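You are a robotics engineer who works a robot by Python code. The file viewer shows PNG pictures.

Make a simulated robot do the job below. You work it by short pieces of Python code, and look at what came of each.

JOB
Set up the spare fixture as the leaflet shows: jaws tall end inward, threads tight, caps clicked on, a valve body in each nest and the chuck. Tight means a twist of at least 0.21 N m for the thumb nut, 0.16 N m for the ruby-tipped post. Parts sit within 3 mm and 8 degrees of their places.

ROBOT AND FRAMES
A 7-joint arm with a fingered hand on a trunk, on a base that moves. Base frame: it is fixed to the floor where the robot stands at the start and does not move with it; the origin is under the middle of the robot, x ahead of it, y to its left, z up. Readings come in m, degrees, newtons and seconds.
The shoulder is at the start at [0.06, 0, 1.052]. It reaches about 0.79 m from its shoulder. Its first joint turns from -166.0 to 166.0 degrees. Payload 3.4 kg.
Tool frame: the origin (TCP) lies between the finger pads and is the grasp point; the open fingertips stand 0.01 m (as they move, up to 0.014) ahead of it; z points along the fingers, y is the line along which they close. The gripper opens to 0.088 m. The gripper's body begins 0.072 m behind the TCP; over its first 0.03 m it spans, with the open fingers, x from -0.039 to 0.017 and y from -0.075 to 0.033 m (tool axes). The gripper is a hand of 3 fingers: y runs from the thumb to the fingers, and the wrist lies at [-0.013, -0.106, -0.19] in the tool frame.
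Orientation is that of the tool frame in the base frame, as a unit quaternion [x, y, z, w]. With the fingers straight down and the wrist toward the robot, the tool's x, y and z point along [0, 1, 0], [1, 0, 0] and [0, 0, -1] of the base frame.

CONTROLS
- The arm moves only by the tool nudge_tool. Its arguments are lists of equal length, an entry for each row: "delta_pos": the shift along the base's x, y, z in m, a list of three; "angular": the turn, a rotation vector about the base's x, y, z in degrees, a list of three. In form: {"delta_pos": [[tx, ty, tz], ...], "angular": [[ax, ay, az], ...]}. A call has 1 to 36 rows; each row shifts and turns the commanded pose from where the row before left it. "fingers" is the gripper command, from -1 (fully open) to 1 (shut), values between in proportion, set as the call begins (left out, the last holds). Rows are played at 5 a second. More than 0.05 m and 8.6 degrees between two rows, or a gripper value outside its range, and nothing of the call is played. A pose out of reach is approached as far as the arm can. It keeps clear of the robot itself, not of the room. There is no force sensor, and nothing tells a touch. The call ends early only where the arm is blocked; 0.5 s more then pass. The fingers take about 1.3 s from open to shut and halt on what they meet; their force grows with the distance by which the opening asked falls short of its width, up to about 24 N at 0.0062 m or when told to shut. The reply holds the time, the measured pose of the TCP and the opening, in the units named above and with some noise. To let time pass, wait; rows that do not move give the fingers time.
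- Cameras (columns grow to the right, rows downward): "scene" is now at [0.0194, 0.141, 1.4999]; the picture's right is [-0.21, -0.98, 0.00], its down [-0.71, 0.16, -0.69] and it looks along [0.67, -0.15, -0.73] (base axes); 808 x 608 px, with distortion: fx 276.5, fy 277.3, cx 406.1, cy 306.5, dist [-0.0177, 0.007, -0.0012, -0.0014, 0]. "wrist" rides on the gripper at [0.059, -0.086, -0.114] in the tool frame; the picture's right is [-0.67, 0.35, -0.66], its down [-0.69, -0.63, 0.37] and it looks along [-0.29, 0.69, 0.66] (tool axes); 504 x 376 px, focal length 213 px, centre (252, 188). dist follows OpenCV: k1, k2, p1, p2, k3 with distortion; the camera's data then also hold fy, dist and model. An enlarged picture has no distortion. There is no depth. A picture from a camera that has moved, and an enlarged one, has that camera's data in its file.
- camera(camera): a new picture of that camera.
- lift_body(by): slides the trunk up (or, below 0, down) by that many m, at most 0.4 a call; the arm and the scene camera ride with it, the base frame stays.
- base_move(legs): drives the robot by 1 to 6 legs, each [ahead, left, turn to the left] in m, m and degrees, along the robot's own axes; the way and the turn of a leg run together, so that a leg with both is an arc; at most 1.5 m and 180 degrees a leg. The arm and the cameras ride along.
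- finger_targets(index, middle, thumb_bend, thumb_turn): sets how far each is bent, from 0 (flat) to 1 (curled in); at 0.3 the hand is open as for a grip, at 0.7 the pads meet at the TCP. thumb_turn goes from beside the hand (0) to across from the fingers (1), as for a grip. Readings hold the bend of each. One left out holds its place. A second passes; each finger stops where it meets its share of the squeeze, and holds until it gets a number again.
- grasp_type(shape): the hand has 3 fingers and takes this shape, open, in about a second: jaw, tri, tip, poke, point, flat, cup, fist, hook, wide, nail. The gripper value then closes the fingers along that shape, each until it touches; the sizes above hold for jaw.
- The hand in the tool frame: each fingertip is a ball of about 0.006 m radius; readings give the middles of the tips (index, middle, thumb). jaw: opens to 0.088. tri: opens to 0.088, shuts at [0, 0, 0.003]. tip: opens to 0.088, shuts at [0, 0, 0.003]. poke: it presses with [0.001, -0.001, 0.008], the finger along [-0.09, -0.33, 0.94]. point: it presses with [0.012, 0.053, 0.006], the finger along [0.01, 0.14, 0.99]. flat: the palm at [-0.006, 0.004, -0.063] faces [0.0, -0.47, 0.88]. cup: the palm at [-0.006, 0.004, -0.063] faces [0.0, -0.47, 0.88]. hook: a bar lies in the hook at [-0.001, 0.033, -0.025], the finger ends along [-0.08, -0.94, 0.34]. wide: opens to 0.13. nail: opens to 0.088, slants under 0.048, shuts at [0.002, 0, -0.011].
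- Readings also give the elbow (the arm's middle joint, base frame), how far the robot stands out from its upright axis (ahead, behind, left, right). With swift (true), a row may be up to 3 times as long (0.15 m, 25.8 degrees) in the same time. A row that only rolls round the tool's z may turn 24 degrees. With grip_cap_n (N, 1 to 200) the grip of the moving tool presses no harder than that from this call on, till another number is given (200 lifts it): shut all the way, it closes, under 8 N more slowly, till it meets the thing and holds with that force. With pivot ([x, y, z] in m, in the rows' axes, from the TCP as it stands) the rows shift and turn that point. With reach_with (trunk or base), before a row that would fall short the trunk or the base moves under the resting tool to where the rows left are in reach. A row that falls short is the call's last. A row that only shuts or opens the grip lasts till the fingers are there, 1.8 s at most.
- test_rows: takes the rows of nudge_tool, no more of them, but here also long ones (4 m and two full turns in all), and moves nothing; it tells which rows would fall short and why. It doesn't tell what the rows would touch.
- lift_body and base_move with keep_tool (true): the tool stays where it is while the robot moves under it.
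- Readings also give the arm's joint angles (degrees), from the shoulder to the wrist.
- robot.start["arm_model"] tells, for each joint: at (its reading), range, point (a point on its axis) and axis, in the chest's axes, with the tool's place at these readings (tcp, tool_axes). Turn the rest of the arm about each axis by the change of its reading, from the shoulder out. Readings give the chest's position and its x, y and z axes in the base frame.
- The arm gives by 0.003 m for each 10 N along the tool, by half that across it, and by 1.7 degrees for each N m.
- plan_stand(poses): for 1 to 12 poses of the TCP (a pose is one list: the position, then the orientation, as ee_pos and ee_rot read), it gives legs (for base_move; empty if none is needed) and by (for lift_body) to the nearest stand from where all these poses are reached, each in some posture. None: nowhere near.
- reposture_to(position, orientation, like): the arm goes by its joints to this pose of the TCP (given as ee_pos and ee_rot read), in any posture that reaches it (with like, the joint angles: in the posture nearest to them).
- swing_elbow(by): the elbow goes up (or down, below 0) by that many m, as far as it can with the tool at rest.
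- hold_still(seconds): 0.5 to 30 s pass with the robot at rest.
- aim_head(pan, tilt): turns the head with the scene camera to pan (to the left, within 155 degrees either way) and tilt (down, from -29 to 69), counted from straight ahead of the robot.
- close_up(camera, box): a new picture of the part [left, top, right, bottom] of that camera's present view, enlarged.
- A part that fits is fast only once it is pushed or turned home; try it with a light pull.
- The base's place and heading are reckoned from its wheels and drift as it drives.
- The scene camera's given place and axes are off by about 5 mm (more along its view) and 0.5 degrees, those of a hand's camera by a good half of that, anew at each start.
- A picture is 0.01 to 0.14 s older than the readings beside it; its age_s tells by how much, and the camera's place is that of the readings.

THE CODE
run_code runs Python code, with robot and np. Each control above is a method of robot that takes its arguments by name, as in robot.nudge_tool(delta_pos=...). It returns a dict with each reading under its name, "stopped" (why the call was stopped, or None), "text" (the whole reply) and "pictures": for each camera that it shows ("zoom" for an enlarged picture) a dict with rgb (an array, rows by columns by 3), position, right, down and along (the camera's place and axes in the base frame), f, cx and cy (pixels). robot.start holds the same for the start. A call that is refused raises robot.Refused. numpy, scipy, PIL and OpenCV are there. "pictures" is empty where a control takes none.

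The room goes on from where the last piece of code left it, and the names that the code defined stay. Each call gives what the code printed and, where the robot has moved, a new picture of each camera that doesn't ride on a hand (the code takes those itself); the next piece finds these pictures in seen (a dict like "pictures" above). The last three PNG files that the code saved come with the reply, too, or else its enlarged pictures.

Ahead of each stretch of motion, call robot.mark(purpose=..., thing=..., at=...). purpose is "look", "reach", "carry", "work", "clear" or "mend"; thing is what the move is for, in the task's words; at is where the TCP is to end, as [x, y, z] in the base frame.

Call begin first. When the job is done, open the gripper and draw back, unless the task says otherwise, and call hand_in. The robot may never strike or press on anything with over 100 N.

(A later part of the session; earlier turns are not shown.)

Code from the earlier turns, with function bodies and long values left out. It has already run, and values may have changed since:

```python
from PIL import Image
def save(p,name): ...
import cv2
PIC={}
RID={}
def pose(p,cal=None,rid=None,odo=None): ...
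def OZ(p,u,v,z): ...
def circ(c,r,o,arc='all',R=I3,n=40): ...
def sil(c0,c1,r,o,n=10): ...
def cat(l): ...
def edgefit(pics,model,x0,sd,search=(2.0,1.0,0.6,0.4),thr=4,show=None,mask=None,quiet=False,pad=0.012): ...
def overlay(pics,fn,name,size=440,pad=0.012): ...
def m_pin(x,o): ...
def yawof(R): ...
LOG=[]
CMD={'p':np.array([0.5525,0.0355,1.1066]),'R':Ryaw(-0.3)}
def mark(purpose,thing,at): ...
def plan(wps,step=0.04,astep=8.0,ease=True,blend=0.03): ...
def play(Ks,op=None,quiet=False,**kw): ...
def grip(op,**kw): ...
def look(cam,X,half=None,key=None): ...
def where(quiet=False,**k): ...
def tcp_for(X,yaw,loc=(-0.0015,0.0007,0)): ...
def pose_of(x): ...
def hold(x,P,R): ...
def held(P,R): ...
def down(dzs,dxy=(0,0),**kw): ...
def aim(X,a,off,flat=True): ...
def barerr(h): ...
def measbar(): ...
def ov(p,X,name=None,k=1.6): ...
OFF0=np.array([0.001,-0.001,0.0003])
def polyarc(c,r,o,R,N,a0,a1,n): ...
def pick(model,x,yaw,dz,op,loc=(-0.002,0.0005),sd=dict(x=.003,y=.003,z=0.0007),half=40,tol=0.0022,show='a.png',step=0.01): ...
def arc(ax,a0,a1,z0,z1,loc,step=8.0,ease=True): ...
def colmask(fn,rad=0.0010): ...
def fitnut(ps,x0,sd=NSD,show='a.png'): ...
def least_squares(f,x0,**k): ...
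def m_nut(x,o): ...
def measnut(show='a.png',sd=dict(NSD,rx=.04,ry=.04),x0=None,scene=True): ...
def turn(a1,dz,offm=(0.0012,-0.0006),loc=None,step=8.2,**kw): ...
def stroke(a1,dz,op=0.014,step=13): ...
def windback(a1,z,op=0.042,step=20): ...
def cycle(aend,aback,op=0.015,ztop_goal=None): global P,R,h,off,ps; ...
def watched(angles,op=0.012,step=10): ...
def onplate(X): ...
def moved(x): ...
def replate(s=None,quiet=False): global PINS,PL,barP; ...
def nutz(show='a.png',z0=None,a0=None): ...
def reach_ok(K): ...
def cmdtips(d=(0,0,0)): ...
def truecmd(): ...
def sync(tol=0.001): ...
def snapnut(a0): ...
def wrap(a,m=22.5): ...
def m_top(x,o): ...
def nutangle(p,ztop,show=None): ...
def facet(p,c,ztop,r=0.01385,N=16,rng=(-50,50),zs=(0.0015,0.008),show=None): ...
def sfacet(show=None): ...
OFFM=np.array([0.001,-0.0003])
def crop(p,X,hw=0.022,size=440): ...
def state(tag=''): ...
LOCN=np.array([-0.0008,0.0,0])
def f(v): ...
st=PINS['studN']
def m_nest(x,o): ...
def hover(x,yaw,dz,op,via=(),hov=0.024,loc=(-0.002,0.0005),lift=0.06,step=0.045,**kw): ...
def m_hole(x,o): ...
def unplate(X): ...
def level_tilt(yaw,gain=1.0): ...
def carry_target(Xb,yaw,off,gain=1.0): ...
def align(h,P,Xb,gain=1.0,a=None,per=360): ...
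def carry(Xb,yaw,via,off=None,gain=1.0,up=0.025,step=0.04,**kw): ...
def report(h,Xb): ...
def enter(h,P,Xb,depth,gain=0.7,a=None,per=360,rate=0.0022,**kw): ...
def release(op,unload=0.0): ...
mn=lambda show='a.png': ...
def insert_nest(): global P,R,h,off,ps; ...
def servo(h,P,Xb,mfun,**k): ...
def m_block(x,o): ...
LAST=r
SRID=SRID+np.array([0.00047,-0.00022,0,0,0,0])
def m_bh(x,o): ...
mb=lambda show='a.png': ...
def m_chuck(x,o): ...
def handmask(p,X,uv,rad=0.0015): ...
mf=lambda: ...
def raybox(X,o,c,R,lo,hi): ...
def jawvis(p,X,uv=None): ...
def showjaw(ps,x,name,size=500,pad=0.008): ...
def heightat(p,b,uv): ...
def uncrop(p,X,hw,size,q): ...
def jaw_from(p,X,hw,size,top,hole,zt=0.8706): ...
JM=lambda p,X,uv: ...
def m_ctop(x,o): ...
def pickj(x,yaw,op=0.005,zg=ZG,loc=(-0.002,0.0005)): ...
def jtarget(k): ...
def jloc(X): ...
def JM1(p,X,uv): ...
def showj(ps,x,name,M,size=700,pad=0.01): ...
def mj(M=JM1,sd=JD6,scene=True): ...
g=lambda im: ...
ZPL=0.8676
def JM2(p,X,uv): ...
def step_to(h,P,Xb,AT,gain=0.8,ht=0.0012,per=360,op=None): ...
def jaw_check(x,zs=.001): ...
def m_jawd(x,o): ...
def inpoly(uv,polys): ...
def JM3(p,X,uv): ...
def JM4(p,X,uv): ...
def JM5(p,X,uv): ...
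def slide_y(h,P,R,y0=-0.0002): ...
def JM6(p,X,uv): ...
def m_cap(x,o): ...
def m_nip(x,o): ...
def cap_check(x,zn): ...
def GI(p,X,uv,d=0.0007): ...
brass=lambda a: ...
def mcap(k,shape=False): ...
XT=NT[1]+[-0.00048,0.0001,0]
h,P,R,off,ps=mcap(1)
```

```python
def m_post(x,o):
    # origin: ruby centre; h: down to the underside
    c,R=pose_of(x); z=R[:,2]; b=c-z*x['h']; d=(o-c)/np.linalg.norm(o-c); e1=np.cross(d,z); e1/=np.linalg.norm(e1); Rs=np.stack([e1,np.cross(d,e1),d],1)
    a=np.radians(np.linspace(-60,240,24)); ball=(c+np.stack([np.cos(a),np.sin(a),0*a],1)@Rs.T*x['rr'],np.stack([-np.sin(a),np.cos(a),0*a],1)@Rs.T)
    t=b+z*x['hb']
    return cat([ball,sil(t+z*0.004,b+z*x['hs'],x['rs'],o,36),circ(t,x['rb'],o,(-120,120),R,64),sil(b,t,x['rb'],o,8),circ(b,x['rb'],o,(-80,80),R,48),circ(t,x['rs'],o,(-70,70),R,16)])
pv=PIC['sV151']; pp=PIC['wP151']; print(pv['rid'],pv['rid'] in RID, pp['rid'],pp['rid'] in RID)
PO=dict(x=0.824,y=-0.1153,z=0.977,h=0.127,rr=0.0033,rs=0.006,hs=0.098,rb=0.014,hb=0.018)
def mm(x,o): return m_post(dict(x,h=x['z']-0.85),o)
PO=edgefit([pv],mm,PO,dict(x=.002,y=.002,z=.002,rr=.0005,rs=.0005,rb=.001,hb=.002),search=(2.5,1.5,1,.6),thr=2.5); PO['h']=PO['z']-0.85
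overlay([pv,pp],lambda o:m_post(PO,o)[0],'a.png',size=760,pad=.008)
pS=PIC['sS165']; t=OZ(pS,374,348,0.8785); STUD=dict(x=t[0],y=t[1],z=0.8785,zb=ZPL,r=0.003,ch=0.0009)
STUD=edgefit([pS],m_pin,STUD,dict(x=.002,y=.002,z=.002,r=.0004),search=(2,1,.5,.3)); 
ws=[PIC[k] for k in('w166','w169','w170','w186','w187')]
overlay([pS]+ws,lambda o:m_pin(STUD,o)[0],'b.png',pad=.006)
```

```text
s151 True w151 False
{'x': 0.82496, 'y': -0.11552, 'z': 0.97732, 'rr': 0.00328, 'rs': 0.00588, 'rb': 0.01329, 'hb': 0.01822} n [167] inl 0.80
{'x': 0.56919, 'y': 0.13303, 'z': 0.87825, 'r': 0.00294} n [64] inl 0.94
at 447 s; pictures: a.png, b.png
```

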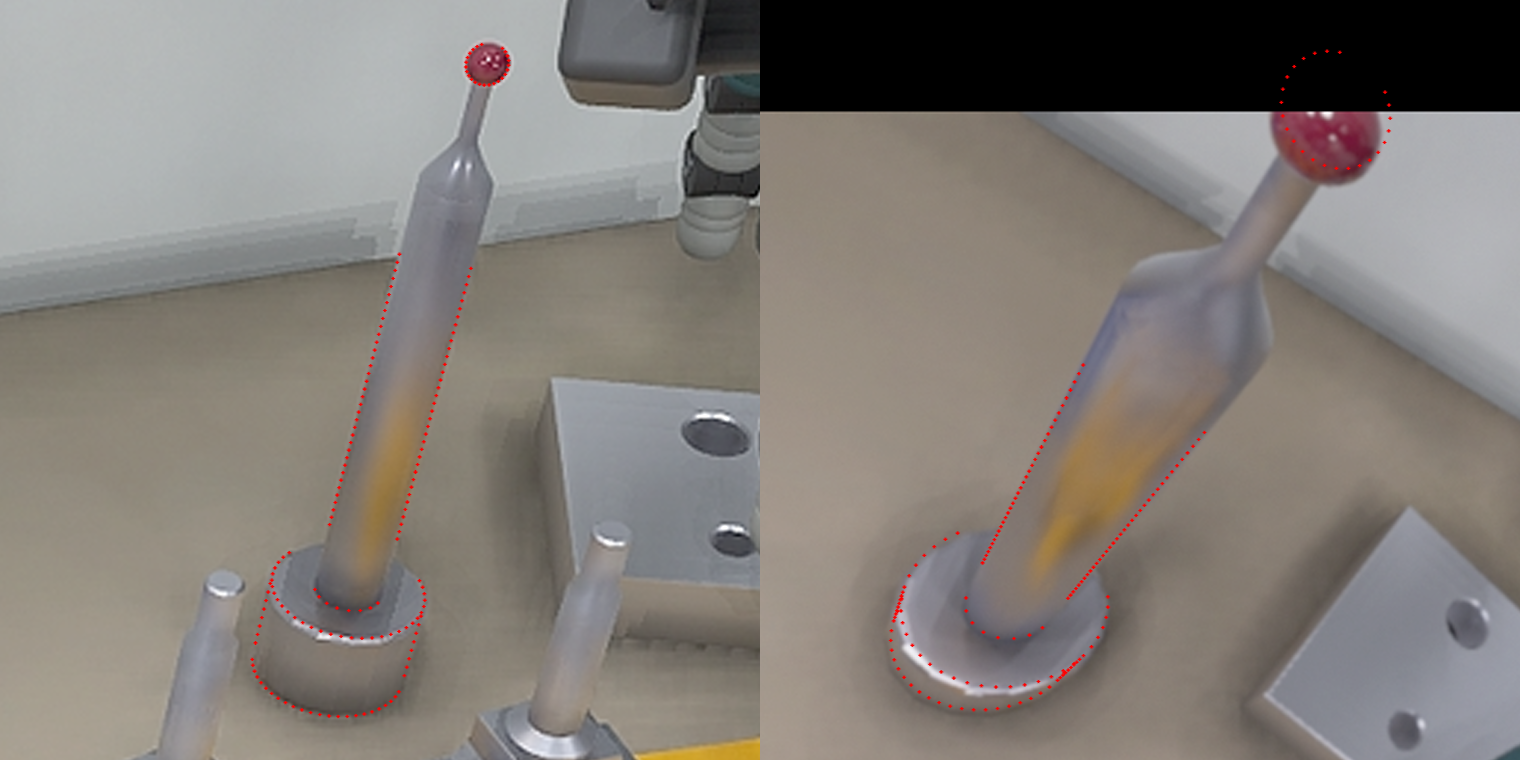

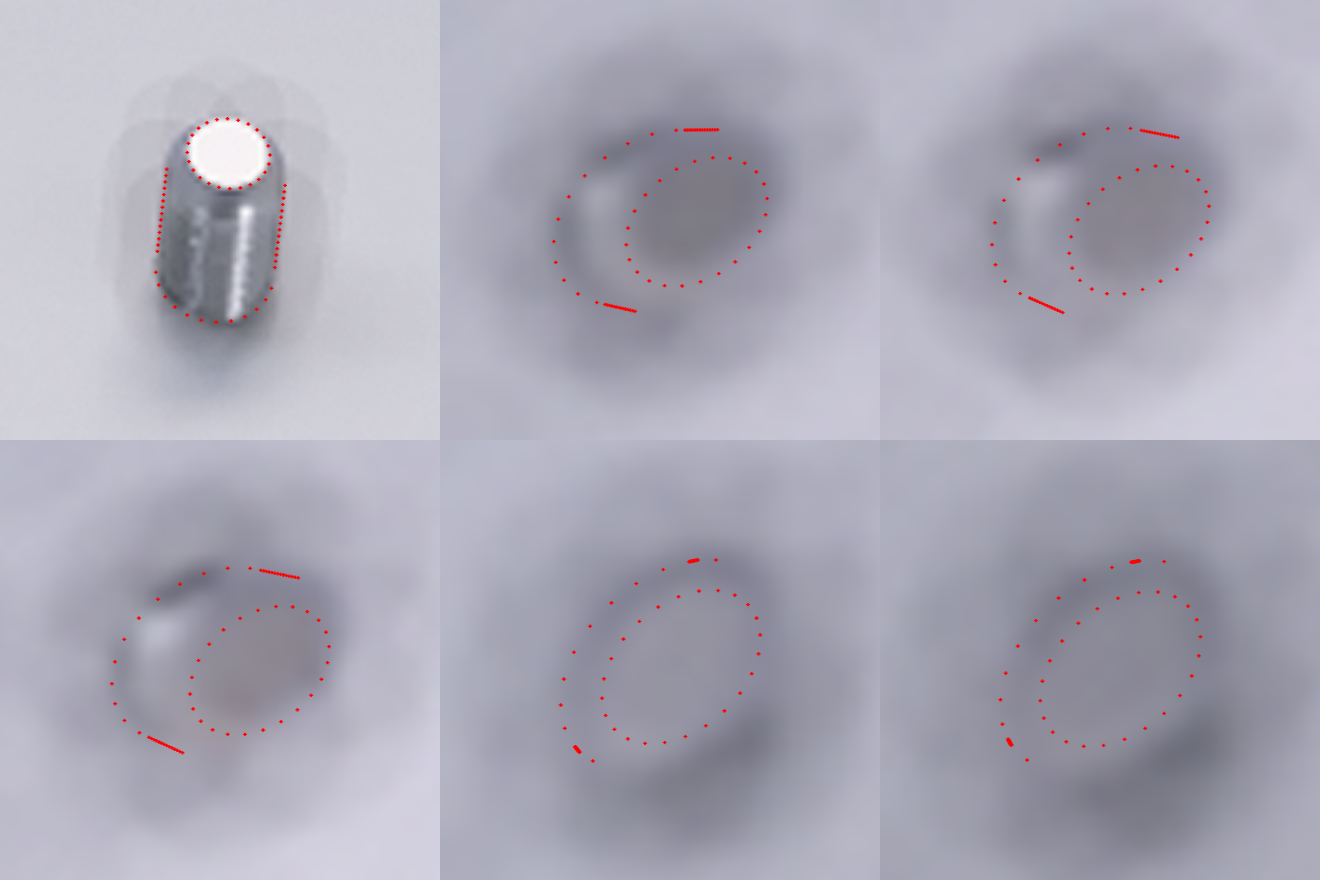

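```python
for e in LOG:
    r=e['r']
    if 96<=e['n']<=128: print(e['n'],r['time_s'],np.round(e['P'],4),'yaw %.0f'%yawof(e['R']),r['opening'],np.round(r['joint angles']).astype(int),r['chest position'][2])
print(LOCN,OFFM,st)
```

```text
96 241.8 [0.5187 0.3365 0.9074] yaw -113 0.0156 [-20  24  27  93 -22 101 163] 0.9709
97 243.3 [0.5201 0.3369 0.9082] yaw -113 0.0413 [-20  24  27  93 -22 101 164] 0.9709
98 244.8 [0.5176 0.339  0.9077] yaw -68 0.0419 [-20  11  32 111 -38  83 132] 0.9709
99 246.3 [0.5179 0.3392 0.9077] yaw -68 0.0163 [-20  11  32 111 -38  83 132] 0.9709
100 247.0 [0.5183 0.3385 0.9081] yaw -74 0.0165 [-20  13  31 108 -36  87 137] 0.9709
101 247.8 [0.5187 0.3384 0.9081] yaw -80 0.0165 [-21  15  30 106 -34  89 141] 0.9723
102 248.5 [0.5204 0.3398 0.9063] yaw -86 0.016 [-21  17  29 103 -33  92 145] 0.9723
103 249.4 [0.52   0.3395 0.9064] yaw -92 0.0162 [-21  19  28 101 -31  94 149] 0.9723
104 250.2 [0.5229 0.3318 0.9069] yaw -98 0.0135 [-21  21  27  98 -29  96 153] 0.9709
105 251.7 [0.5241 0.3351 0.9082] yaw -98 0.0447 [-19  21  30  98 -30  97 153] 0.9711
106 253.2 [0.5154 0.3378 0.9062] yaw -66 0.0442 [-18  10  34 112 -38  82 131] 0.9711
107 254.6 [0.515  0.3376 0.9058] yaw -66 0.0183 [-18  10  34 112 -38  82 131] 0.971
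108 255.7 [0.5151 0.3374 0.9063] yaw -72 0.0172 [-19  12  33 110 -37  86 136] 0.9711
109 256.4 [0.515  0.3378 0.9064] yaw -78 0.0171 [-19  14  32 107 -35  88 140] 0.9711
110 257.2 [0.5118 0.3361 0.9068] yaw -84 0.0175 [-20  16  32 105 -33  91 144] 0.9714
111 257.9 [0.5116 0.3364 0.9068] yaw -90 0.0171 [-20  18  31 102 -31  94 148] 0.9714
112 259.4 [0.5165 0.3379 0.9081] yaw -90 0.0403 [-20  18  30 102 -31  94 148] 0.9722
113 260.0 [0.5171 0.3367 0.9111] yaw -90 0.0403 [-20  18  30 101 -31  94 148] 0.9722
114 261.4 [0.5178 0.3396 0.9109] yaw -90 0.0158 [-20  18  30 101 -31  94 148] 0.9722
115 262.5 [0.5218 0.3372 0.9095] yaw -90 0.0167 [-20  18  30 101 -32  94 148] 0.9722
116 263.5 [0.5206 0.3367 0.9071] yaw -90 0.0168 [-20  18  30 101 -32  94 148] 0.9722
117 264.2 [0.5175 0.3377 0.9068] yaw -90 0.0169 [-20  18  30 102 -32  94 148] 0.9716
118 265.1 [0.523  0.3307 0.9019] yaw -90 0.0137 [-20  19  30 102 -32  93 148] 0.9712
119 267.0 [0.5194 0.3344 0.9467] yaw -90 0.0109 [-19  15  30  98 -31  99 143] 0.9716
120 271.4 [0.6132 0.0098 0.8998] yaw 20 0.049 [ -83  -20 -109  114   16   36  -63] 0.9715
121 272.6 [0.6159 0.0094 0.8746] yaw 20 0.049 [ -87  -24 -113  116   13   31  -62] 0.9715
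122 274.0 [0.616  0.0094 0.8746] yaw 20 0.0224 [ -87  -24 -113  116   13   31  -62] 0.9715
123 277.6 [0.6355 0.3438 0.9219] yaw 80 0.0241 [-137  -34 -110   99    3   48  -66] 0.972
124 279.1 [0.6369 0.344  0.9162] yaw 80 0.0244 [-138  -34 -111   99    2   47  -65] 0.972
125 280.6 [0.6362 0.3436 0.9197] yaw 80 0.0243 [-141  -36 -113   95    2   52  -63] 0.972
126 281.9 [0.6359 0.3433 0.9132] yaw 80 0.0243 [-141  -36 -115   96    3   50  -64] 0.9715
127 283.2 [0.6372 0.3446 0.9075] yaw 80 0.0238 [-141  -35 -114   98    2   48  -65] 0.9716
128 284.3 [0.6364 0.3455 0.9066] yaw 80 0.0229 [-141  -36 -114   98    2   48  -65] 0.9715
[-0.0008  0.      0.    ] [ 0.001  -0.0003] {'x': np.float64(0.5055924698604014), 'y': np.float64(0.3465816346249955), 'z': np.float64(0.9121264442172449), 'r': np.float64(0.0037311237851635945), 'zb': np.float64(0.8676238326244674), 'a': np.float64(-0.8030589200590659)}
at 447 s; pictures: none, as the robot has not moved
```

```python
for e in LOG:
    r=e['r']
    if 48<=e['n']<=95: print(e['n'],r['time_s'],np.round(e['P'],4),'yaw %.0f'%yawof(e['R']),r['opening'],np.round(r['joint angles']).astype(int),(np.array(r['fingertips'])[:,:2]*1e3).round(0).ravel())
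```

```text
48 95.9 [0.6862 0.3342 0.9118] yaw 126 0.0407 [  -3   53   17   44   21   97 -110] [  4.  27.  -9.  27.  -0. -28.]
49 101.1 [0.6896 0.3352 0.9101] yaw -100 0.0191 [-46  60 -41  39   2 107 117] [  4.  15.  -9.  16.   2. -15.]
50 105.5 [0.6849 0.3352 0.9116] yaw 128 0.0413 [  -4   54   18   42   20   99 -111] [  5.  28.  -9.  27.   0. -29.]
51 110.9 [0.691  0.3359 0.9105] yaw -100 0.0191 [-45  60 -40  39   1 107 117] [  5.  14. -10.  16.   1. -16.]
52 115.6 [0.6857 0.3353 0.91  ] yaw 128 0.0412 [  -4   54   17   43   21   98 -112] [  5.  26.  -9.  27.   0. -27.]
53 120.8 [0.6897 0.3365 0.9093] yaw -100 0.0197 [-45  60 -40  39   1 107 117] [  5.  15. -10.  16.  -0. -17.]
54 125.3 [0.6855 0.335  0.9074] yaw 128 0.0421 [  -4   54   16   44   21   98 -112] [  5.  26.  -9.  26.   0. -29.]
55 130.6 [0.6907 0.3357 0.9072] yaw -101 0.0195 [-45  60 -40  39   1 107 117] [  6.  14.  -9.  17.   2. -15.]
56 135.1 [0.6851 0.335  0.9082] yaw 128 0.0425 [  -4   54   18   44   20   98 -112] [  6.  27.  -9.  26.  -0. -28.]
57 136.6 [0.685  0.3343 0.9074] yaw 127 0.0203 [  -4   54   18   44   20   98 -112] [  3.  15.  -9.  16.   1. -17.]
58 139.1 [0.6877 0.3394 0.9077] yaw 14 0.0212 [-34  14 -14 105  -4  24  11] [  5.  14. -10.  16.  -2. -17.]
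59 141.7 [0.6923 0.3366 0.9071] yaw -100 0.0186 [-46  60 -40  39   1 106 117] [  6.  13.  -9.  19.  -6. -15.]
60 146.2 [0.6869 0.3376 0.9077] yaw 128 0.0425 [  -3   54   20   44   19   98 -111] [  6.  28.  -9.  27.   0. -28.]
61 147.6 [0.6864 0.3358 0.9068] yaw 128 0.0178 [  -3   54   20   44   18   98 -111] [  4.  15. -11.  13.  -0. -17.]
62 148.7 [0.6853 0.3356 0.9059] yaw 116 0.0175 [  -2   47   16   56   25   87 -106] [  5.  15. -10.  15.  -5. -16.]
63 149.7 [0.6845 0.3365 0.9061] yaw 104 0.0169 [   0   41   15   66   28   78 -100] [  6.  13.  -9.  16.  -7. -17.]
64 150.8 [0.6831 0.3429 0.9068] yaw 92 0.0093 [  0  35  14  76  32  68 -93] [ -0.   5. -10.   8.   9.   8.]
65 152.7 [0.6865 0.3396 0.9403] yaw 92 0.0073 [  0  33  14  71  30  72 -89] [  5.  10.  -9.  10.  -1. -11.]
66 155.9 [ 0.6558 -0.0878  0.8849] yaw 5 0.0458 [ 32  24 -10  96  46  42 -75] [  5.  30.  -9.  28.   0. -30.]
67 157.2 [ 0.6564 -0.0896  0.8631] yaw 5 0.0458 [ 33  26  -8  98  49  39 -79] [  5.  30.  -9.  28.   0. -30.]
68 158.6 [ 0.6564 -0.0895  0.863 ] yaw 5 0.0209 [ 33  26  -8  98  49  39 -79] [  5.  16.  -9.  17.  -0. -16.]
69 164.2 [0.5152 0.3353 0.9291] yaw 169 0.0209 [  -1   24   28   90   12   98 -141] [  6.  16. -10.  17.  -0. -16.]
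70 165.2 [0.5187 0.3339 0.9273] yaw 169 0.0209 [  -1   24   28   90   12   98 -141] [  6.  16. -10.  17.  -0. -16.]
71 166.5 [0.5179 0.3347 0.9248] yaw 169 0.0216 [  -1   24   28   91   12   97 -142] [  4.  15.  -8.  18.   1. -16.]
72 167.9 [0.5154 0.3336 0.9218] yaw 169 0.0214 [  -1   24   28   91   12   97 -142] [  6.  15.  -8.  18.  -1. -17.]
73 169.2 [0.5167 0.3349 0.9118] yaw 170 0.0214 [  -1   25   28   92   11   95 -142] [  6.  15.  -8.  18.   0. -16.]
74 176.8 [0.5188 0.3345 0.9117] yaw -130 0.021 [ 94 -47 108  88  20 106 138] [  6.  14.  -8.  18.   0. -16.]
75 182.2 [0.517  0.3352 0.9129] yaw 170 0.0421 [ -50   26  -34   91   29  102 -159] [  5.  28.  -9.  27.  -0. -28.]
76 189.7 [0.5184 0.335  0.9137] yaw -130 0.0206 [-26  26  15  88 -12 104 173] [  6.  15.  -9.  17.  -0. -16.]
77 195.0 [0.5155 0.3347 0.9133] yaw 170 0.0411 [-150  -54  -97   92  -20   98 -112] [  5.  27. -10.  26.   0. -29.]
78 202.2 [0.5174 0.3351 0.9124] yaw -130 0.0198 [-24  26  18  89 -12 104 173] [  6.  16. -10.  16.   2. -18.]
79 207.6 [0.5155 0.3346 0.9127] yaw 170 0.0418 [-151  -55  -97   91  -20   98 -112] [  5.  28.  -9.  27.  -0. -26.]
80 208.4 [0.5167 0.3359 0.9103] yaw 170 0.0418 [-151  -55  -98   92  -21   98 -112] [  5.  28.  -9.  27.  -0. -26.]
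81 215.3 [0.52   0.3344 0.9092] yaw -125 0.021 [-20  26  24  90 -17 103 171] [  5.  13. -10.  17.   1. -16.]
82 220.7 [0.5147 0.3352 0.9087] yaw 165 0.0419 [-149  -50 -101   94  -15   93 -113] [  5.  27.  -9.  26.   1. -28.]
83 226.3 [0.5195 0.3413 0.9074] yaw -55 0.0175 [-10   6  42 116 -41  76 123] [  7.  12.  -9.  17.   2. -16.]
84 227.4 [0.5216 0.3397 0.9079] yaw -69 0.0176 [-12  12  40 110 -39  85 134] [  7.  12.  -9.  16.   2. -16.]
85 228.4 [0.522  0.337  0.9063] yaw -83 0.0175 [-13  17  38 104 -35  91 144] [  7.  11.  -9.  16.   0. -16.]
86 229.4 [0.5213 0.3365 0.9069] yaw -97 0.0175 [-15  22  36  99 -31  97 154] [  6.  11.  -9.  16.   1. -17.]
87 230.4 [0.5223 0.3352 0.9068] yaw -111 0.0181 [-15  25  33  94 -25 101 164] [  5.  11.  -8.  16.  -2. -17.]
88 231.3 [0.5215 0.3335 0.9083] yaw -125 0.0177 [-17  26  27  90 -18 103 172] [  6.  10.  -8.  16.  -0. -16.]
89 234.3 [0.5164 0.3368 0.9071] yaw -45 0.0424 [-16   0  35 122 -41  68 115] [  5.  27.  -9.  27.  -0. -28.]
90 235.7 [0.5141 0.3355 0.9047] yaw -45 0.0149 [-16   0  35 122 -41  68 115] [  6.  14.  -9.  11.  -1. -13.]
91 236.7 [0.5146 0.3367 0.9059] yaw -57 0.0156 [-17   6  35 116 -40  77 124] [  6.  14.  -9.  11.  -2. -15.]
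92 237.7 [0.5145 0.3367 0.9057] yaw -69 0.0159 [-18  11  34 111 -38  84 134] [  6.  14.  -9.  11.  -2. -15.]
93 238.8 [0.5144 0.3368 0.9056] yaw -81 0.0155 [-19  15  32 106 -34  90 142] [  5.  13.  -9.  11.  -1. -15.]
94 239.7 [0.5147 0.3371 0.9058] yaw -93 0.0153 [-20  19  30 101 -30  95 150] [  6.  13. -10.  12.  -2. -14.]
95 240.7 [0.5163 0.3374 0.9066] yaw -102 0.0153 [-20  22  29  97 -27  98 157] [  5.  13. -10.  13.  -4. -15.]
at 447 s; pictures: none, as the robot has not moved
```

```python
PO['hs']=0.103
mark('clear','green cap',[0.668,0.187,0.935])
release(0.034,unload=-0.001)
ZPG=0.9385; yw=3.0
tg=tcp_for([PO['x'],PO['y'],ZPG],yw,(-0.0015,0.002,0))-OFF0
mark('reach','ruby-tipped post',tg)
p0=CMD['p'].copy()
K=plan([(p0+[0.003,0,0.04],CMD['yaw']-2,np.zeros(2)),([0.765,0.09,0.945],42),(tg+[-0.003,0.075,0.002],yw+4),(tg,yw)],step=0.04,astep=8.3,blend=0.03)
print(len(K))
if reach_ok(K):
    play(K); sync()
    P,R,off=where(); pw=look('wrist',[PO['x'],PO['y'],0.905],half=70); sc=look('scene',[PO['x'],PO['y'],0.915],half=30); RID[sc['rid']]=SRID.copy()
    overlay([pw,sc],lambda o:m_post(PO,o)[0],'a.png',size=760,pad=.015)
    s=replate(); save(s,'b.png')
```

```text
#225 t=448.4 P [0.6661 0.1859 0.8954] yaw 88.2 err mm [ 1.  -2.1  2.9] deg [ 0.21 -0.02  0.18] op 0.0276 q [ -23   21  -34  102   51   75 -119] chest z 0.9717 
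14
#226 t=451.7 P [ 0.8212 -0.112   0.9387] yaw 3.1 err mm [-0.7  1.1  0.5] deg [ 0.25 -0.45  0.15] op 0.0333 q [  5  47 -48  61  65  62 -58] chest z 0.9722 
no holes w226
tcp [ 0.8205 -0.1129  0.9394] off mm [-1.39  0.21  1.21] deg [ 0.35 -0.35  0.24]
plate moved mm [-0.01  0.06] deg -0.00 holes 13 med res 0.03 total [-6.6  9.5] -0.80
at 452 s; pictures: scene, a.png, b.png
```

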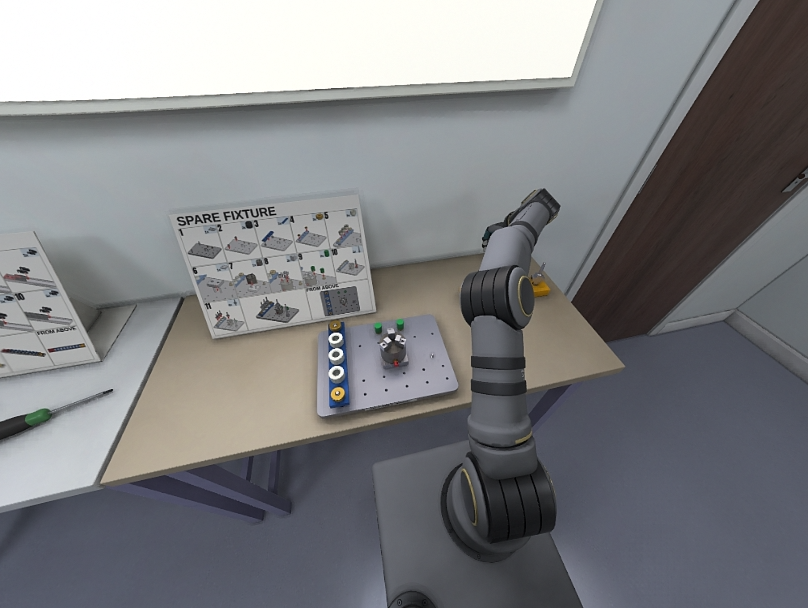

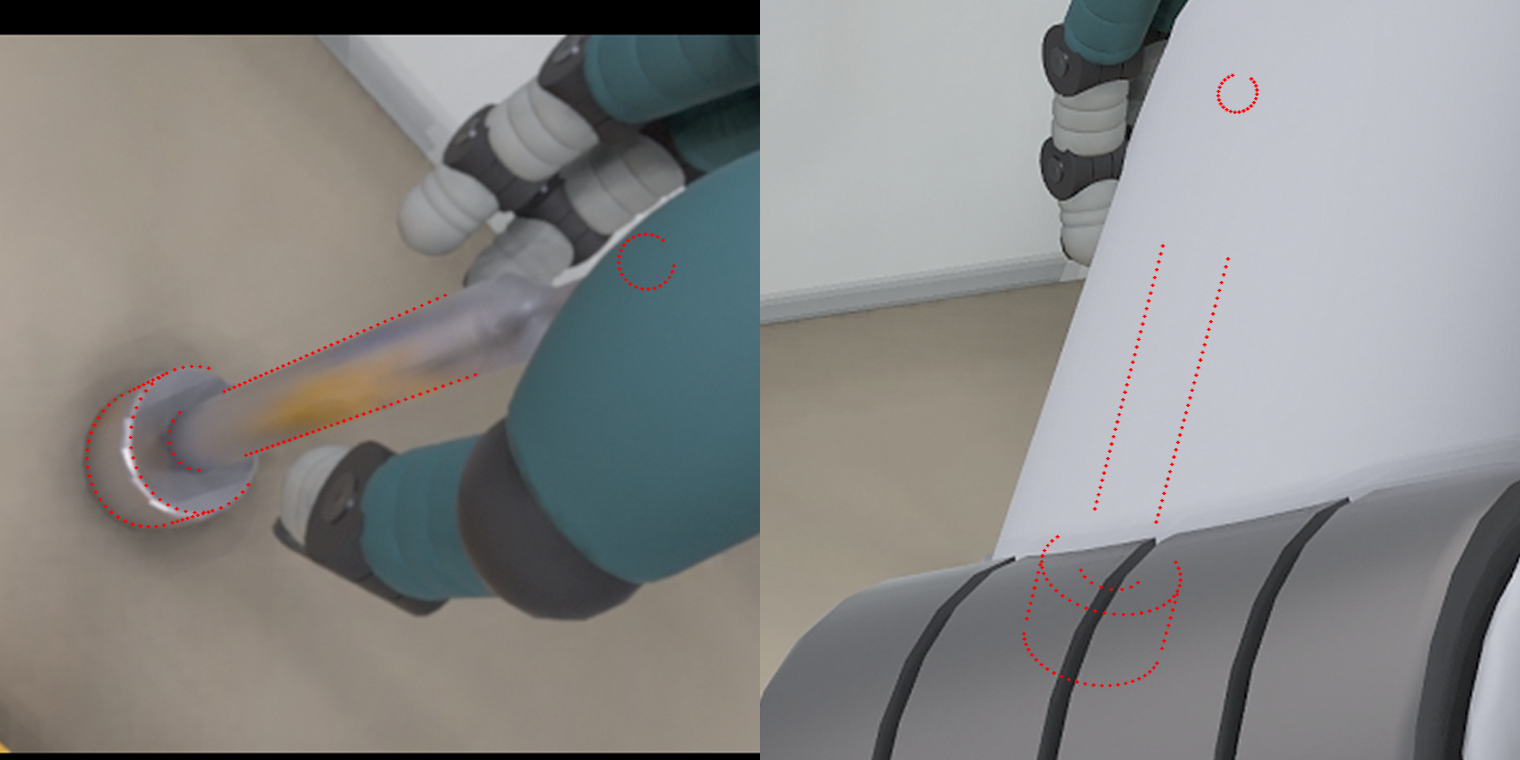

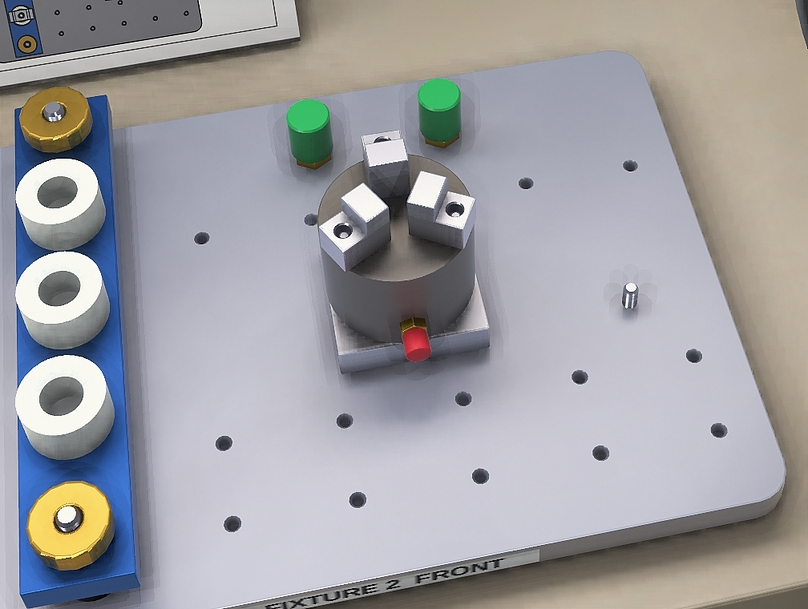

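```python
def PM(p,X,uv):
    k=handmask(p,X,uv); 
    if p['cam']=='wrist': k[:24]=False
    return k
x2=edgefit([pw],m_post,PO,dict(x=.003,y=.003,z=.0007,rs=.0002,rb=.0003,hb=.0005),search=(2,1,.6,.4),thr=2.5,mask=PM)
overlay([pw],lambda o:m_post(x2,o)[0],'a.png',size=900,pad=.005)
print(R.T@(np.array([x2['x'],x2['y'],P[2]-0.003])-P)*1e3)
```

```text
{'x': 0.82407, 'y': -0.11531, 'z': 0.97739, 'rs': 0.0058, 'rb': 0.01354, 'hb': 0.02009} n [127] inl 0.63
[-2.6113  3.4197  3.0067]
at 452 s; pictures: a.png
```

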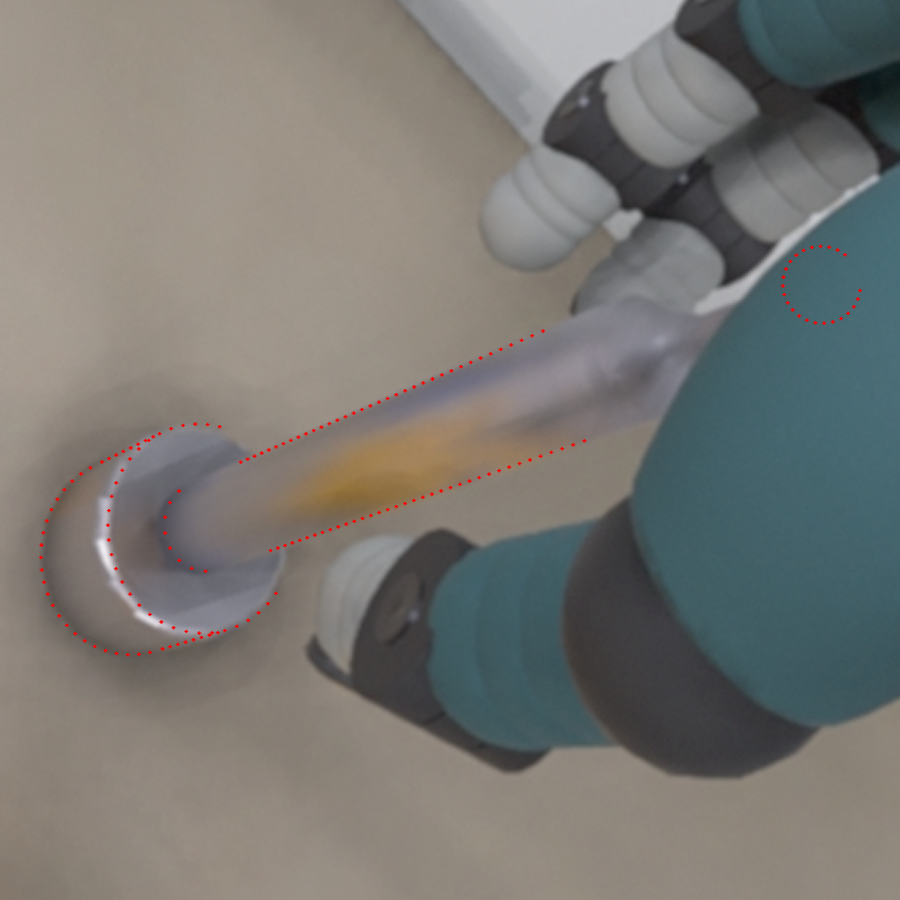

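```python
PO.update(rs=0.00585,rb=0.01345,hb=0.0188)
d=CMD['R']@np.array([-0.0005,0.001,0])
play(np.array([np.r_[CMD['p']+d,CMD['yaw'],0,0]]*6),op=0.0045); print(LAST['fingertips'])
P,R,off=where(True); pw=look('wrist',[PO['x'],PO['y'],0.905],half=70)
def PM(p,X,uv):
    k=handmask(p,X,uv); 
    if p['cam']=='wrist': k[:24]=False
    return k
h=edgefit([pw],m_post,dict(PO,x=x2['x'],y=x2['y'],rx=0,ry=0),dict(x=.003,y=.003,z=.0005,rx=.02,ry=.02),search=(2,1,.6,.4),thr=2.5,mask=PM)
overlay([pw],lambda o:m_post(h,o)[0],'a.png',size=900,pad=.005); hold(h,P,R)
```

```text
#227 t=453.5 P [ 0.8238 -0.1125  0.9386] yaw 3.1 err mm [0.9 1.1 0.4] deg [ 0.25 -0.45  0.08] op 0.0085 q [  5  48 -48  60  65  62 -58] chest z 0.9722 
[[0.0054, 0.0046, 0.0023], [-0.01, 0.0103, 0.0031], [0.0004, -0.0062, 0.001]]
{'x': 0.82482, 'y': -0.11601, 'z': 0.97813, 'rx': -0.00911, 'ry': 0.01484} n [115] inl 0.62
in hand mm [ -1.1    2.45 -38.61]
at 454 s; pictures: scene, a.png
```

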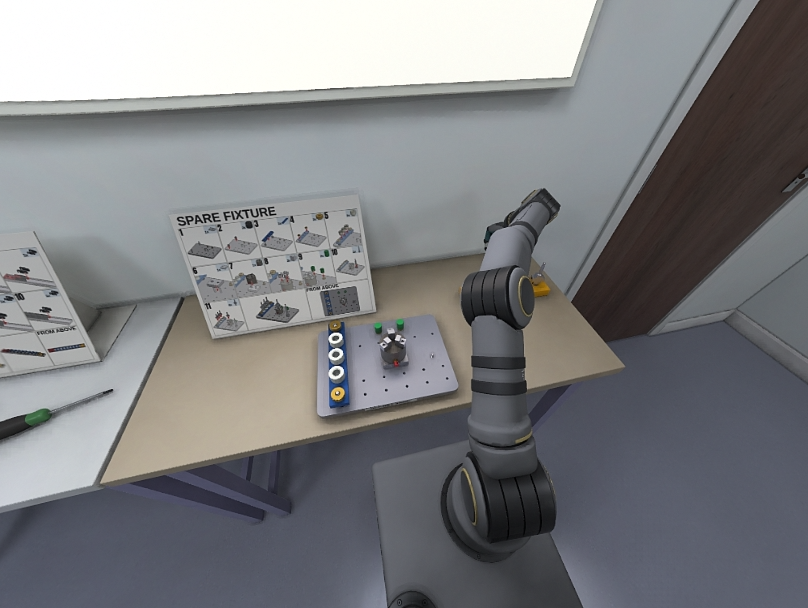

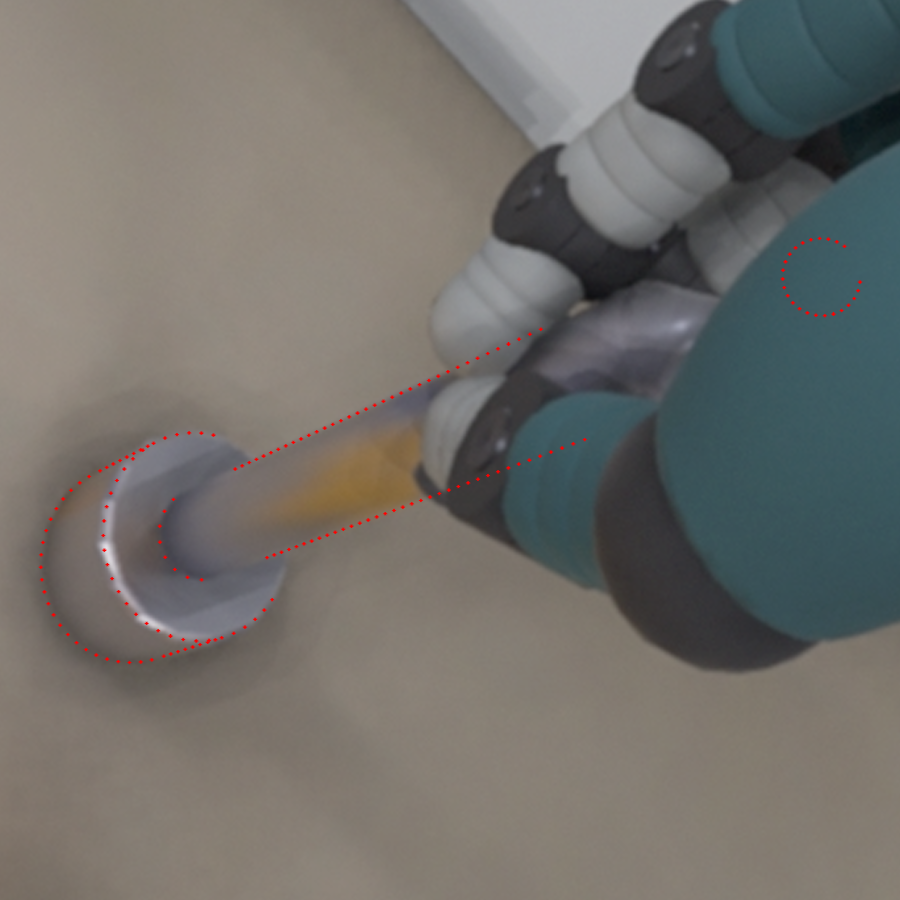

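```python
print(LAST['bend'],LAST['opening']); 
for e in LOG[-20:]: print(e['n'],e['r']['bend'],e['r']['opening'])
pz=look('wrist',P,half=31.5); tips=np.array(LAST['fingertips'])@R.T+P
im=ov(pz,np.vstack([tips,m_post(h,pose(pz)[0])[0][24:96]]),k=2); Image.fromarray(g(im)).save('a.png')
```

```text
[0.71, 0.67, 0.67, 1.0] 0.0085
208 [0.54, 0.54, 0.55, 1.0] 0.0337
209 [0.66, 0.65, 0.64, 1.0] 0.0134
210 [0.65, 0.64, 0.64, 1.0] 0.0134
211 [0.65, 0.65, 0.65, 1.0] 0.0126
212 [0.66, 0.65, 0.64, 1.0] 0.0128
213 [0.67, 0.66, 0.64, 1.0] 0.0142
214 [0.67, 0.65, 0.64, 1.0] 0.012
215 [0.66, 0.65, 0.65, 1.0] 0.0118
216 [0.56, 0.56, 0.57, 1.0] 0.0279
217 [0.54, 0.54, 0.54, 1.0] 0.034
218 [0.54, 0.54, 0.54, 1.0] 0.034
219 [0.65, 0.65, 0.66, 1.0] 0.0117
220 [0.65, 0.64, 0.66, 1.0] 0.011
221 [0.65, 0.64, 0.65, 1.0] 0.0127
222 [0.66, 0.64, 0.65, 1.0] 0.0128
223 [0.66, 0.65, 0.65, 1.0] 0.012
224 [0.64, 0.64, 0.66, 1.0] 0.0107
225 [0.56, 0.56, 0.57, 1.0] 0.0276
226 [0.55, 0.55, 0.55, 1.0] 0.0333
227 [0.71, 0.67, 0.67, 1.0] 0.0085
at 454 s; pictures: a.png
```

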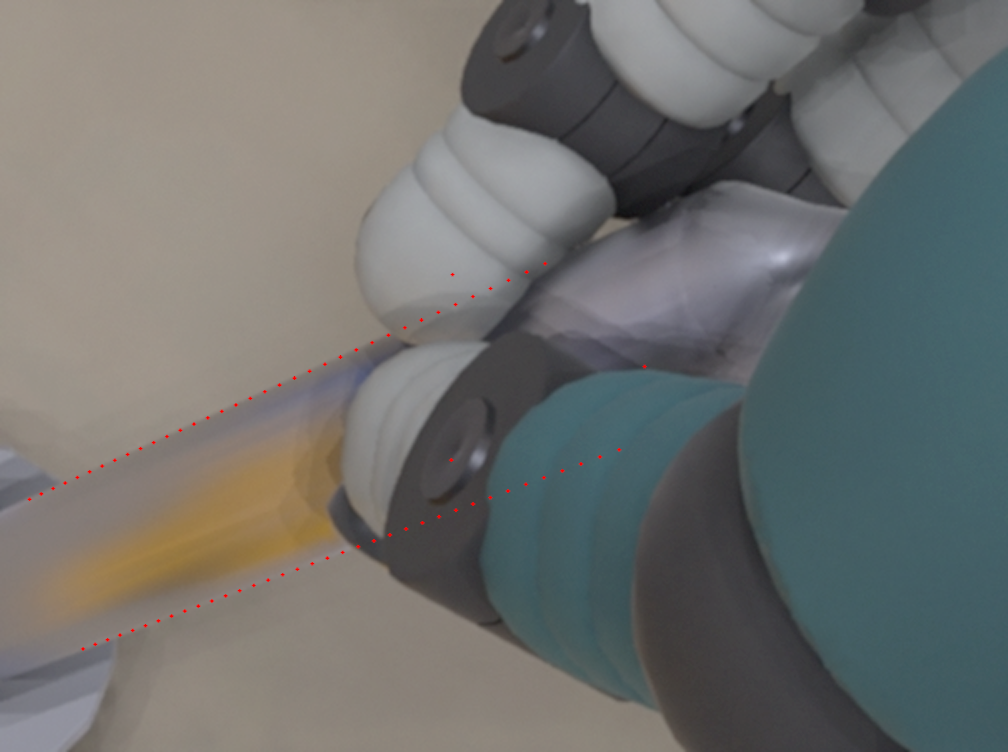

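```python
mark('reach','ruby-tipped post',CMD['p'])
d=CMD['R']@np.array([-0.0021,0.0,0])
play(np.array([np.r_[CMD['p']+d*s,CMD['yaw'],0,0] for s in(0,0.5,1)]),op=0.018)
P,R,off=where(True); pw=look('wrist',[PO['x'],PO['y'],0.905],half=70)
x2=edgefit([pw],m_post,dict(PO,x=x2['x'],y=x2['y']),dict(x=.003,y=.003,z=.0005),search=(2,1,.6,.4),thr=2.5,mask=PM)
l=R.T@(np.array([x2['x'],x2['y'],P[2]-0.003])-P); print(l*1e3)
if -0.0012<l[0]<0.0018:
    grip(0.0052); print(LAST['fingertips'],LAST['bend'])
    P,R,off=where(True); pw=look('wrist',[PO['x'],PO['y'],0.905],half=70)
    h=edgefit([pw],m_post,dict(x2,rx=0,ry=0),dict(x=.003,y=.003,z=.0005,rx=.02,ry=.02),search=(2,1,.6,.4),thr=2.5,mask=PM); hold(h,P,R)
    pz=look('wrist',P,half=31.5); tips=np.array(LAST['fingertips'])@R.T+P
    im=ov(pz,np.vstack([tips,m_post(h,pose(pz)[0])[0][24:96]]),k=2); Image.fromarray(g(im)).save('a.png')
```

```text
#228 t=455.4 P [ 0.8226 -0.1157  0.9392] yaw 3.1 err mm [-0.4 -0.1  1. ] deg [ 0.25 -0.45  0.08] op 0.016 q [  6  48 -48  59  65  62 -58] chest z 0.9722 
{'x': 0.82394, 'y': -0.1181, 'z': 0.97394} n [125] inl 0.60
[-0.2626  1.1003  3.0063]
#229 t=456.2 P [ 0.8227 -0.1158  0.939 ] yaw 3.1 err mm [-0.4 -0.2  0.8] deg [ 0.25 -0.45  0.08] op 0.0093 q [  6  48 -48  60  65  62 -58] chest z 0.9722 
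[[0.0057, 0.0105, 0.0031], [-0.0092, 0.0091, 0.0014], [-0.0005, -0.0066, 0.0012]] [0.67, 0.68, 0.66, 1.0]
{'x': 0.82344, 'y': -0.11645, 'z': 0.97722, 'rx': -0.00749, 'ry': 0.00252} n [127] inl 0.64
in hand mm [  1.63   0.91 -38.92]
at 456 s; pictures: scene, a.png
```

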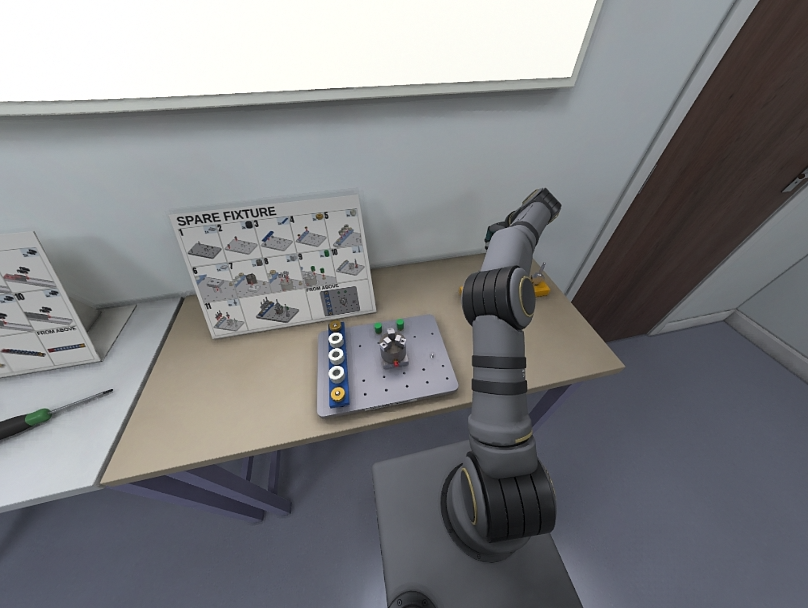

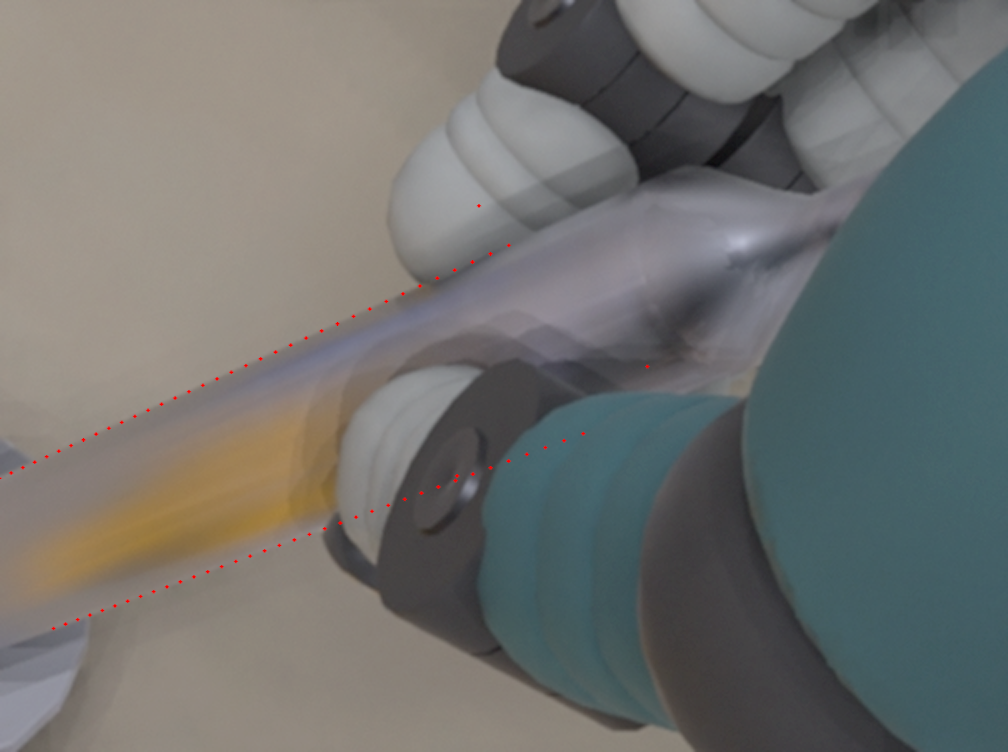

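```python
XS=np.array([STUD['x'],STUD['y'],STUD['z']])
mark('carry','ruby-tipped post',[XS[0],XS[1],0.96])
down([-0.003,-0.008,-0.013]); print(LAST['fingertips'])
P,R,off=where(True); pw=look('wrist',P-[0,0,0.04],half=70)
h=edgefit([pw],m_post,held(P,R),dict(x=.003,y=.003,z=.001,rx=.02,ry=.02),search=(3,2,1,.6,.4),thr=2.5,mask=PM); hold(h,P,R); overlay([pw],lambda o:m_post(h,o)[0],'a.png',size=700,pad=.005)
```

```text
#230 t=457.3 P [ 0.8238 -0.1171  0.9533] yaw 3.1 err mm [ 0.7 -1.5  2.1] deg [ 0.25 -0.45  0.08] op 0.0073 q [  6  48 -48  57  64  64 -56] chest z 0.9722 
[[0.0065, 0.0092, 0.0032], [-0.0086, 0.0075, 0.0014], [-0.0006, -0.0085, 0.0025]]
{'x': 0.82622, 'y': -0.11584, 'z': 0.98732, 'rx': -0.01202, 'ry': 0.01596} n [115] inl 0.71
in hand mm [  1.     2.77 -35.6 ]
at 457 s; pictures: scene, a.png
```

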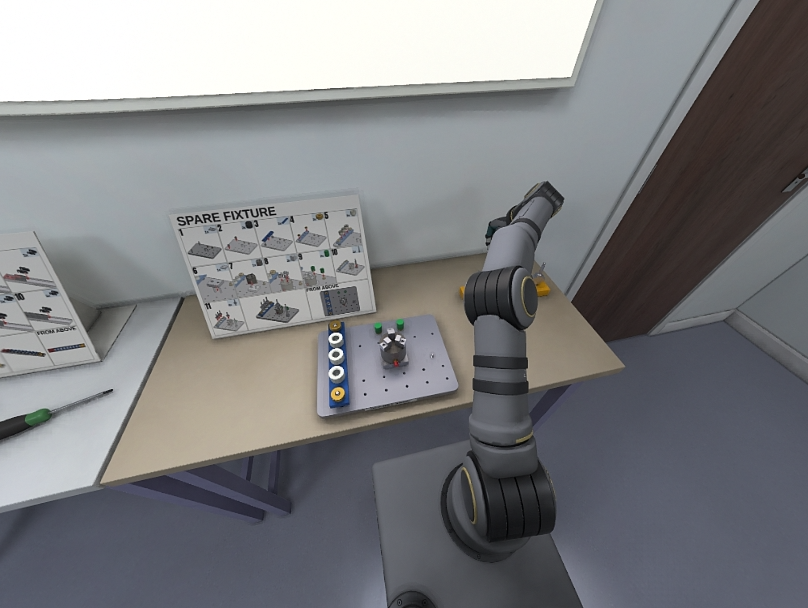

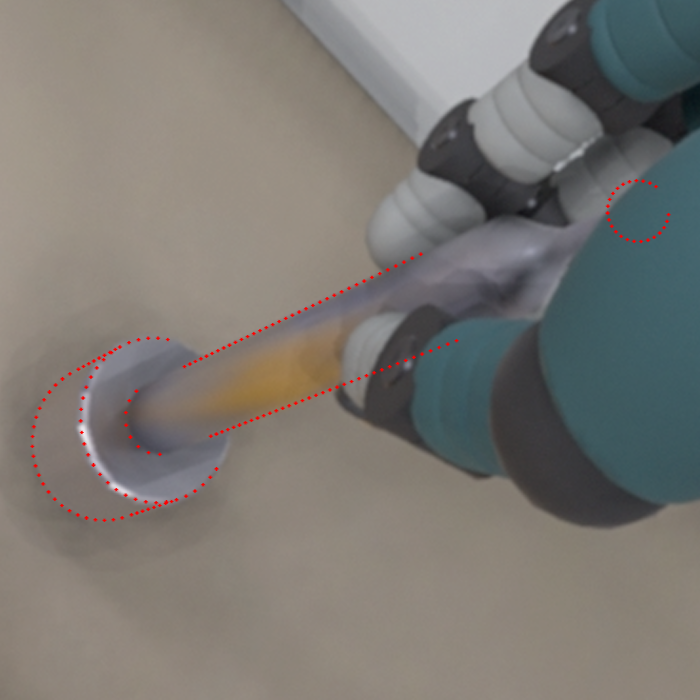

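```python
pz_old=pz; pz=look('wrist',P,half=31.5); print(pz_old['cx'],pz['cx'],pz_old['cy'],pz['cy'])
a_=pz_old['rgb'].astype(float).mean(2); b_=pz['rgb'].astype(float).mean(2)
Image.fromarray(cv2.resize(g(np.dstack([a_,b_,b_])),None,fx=2,fy=2,interpolation=cv2.INTER_CUBIC)).save('b.png')
Image.fromarray(cv2.resize(g(pz['rgb']),None,fx=2,fy=2,interpolation=cv2.INTER_CUBIC)).save('a.png')
```

```text
317.2 317.2 -54.2 -54.2
at 457 s; pictures: b.png, a.png
```

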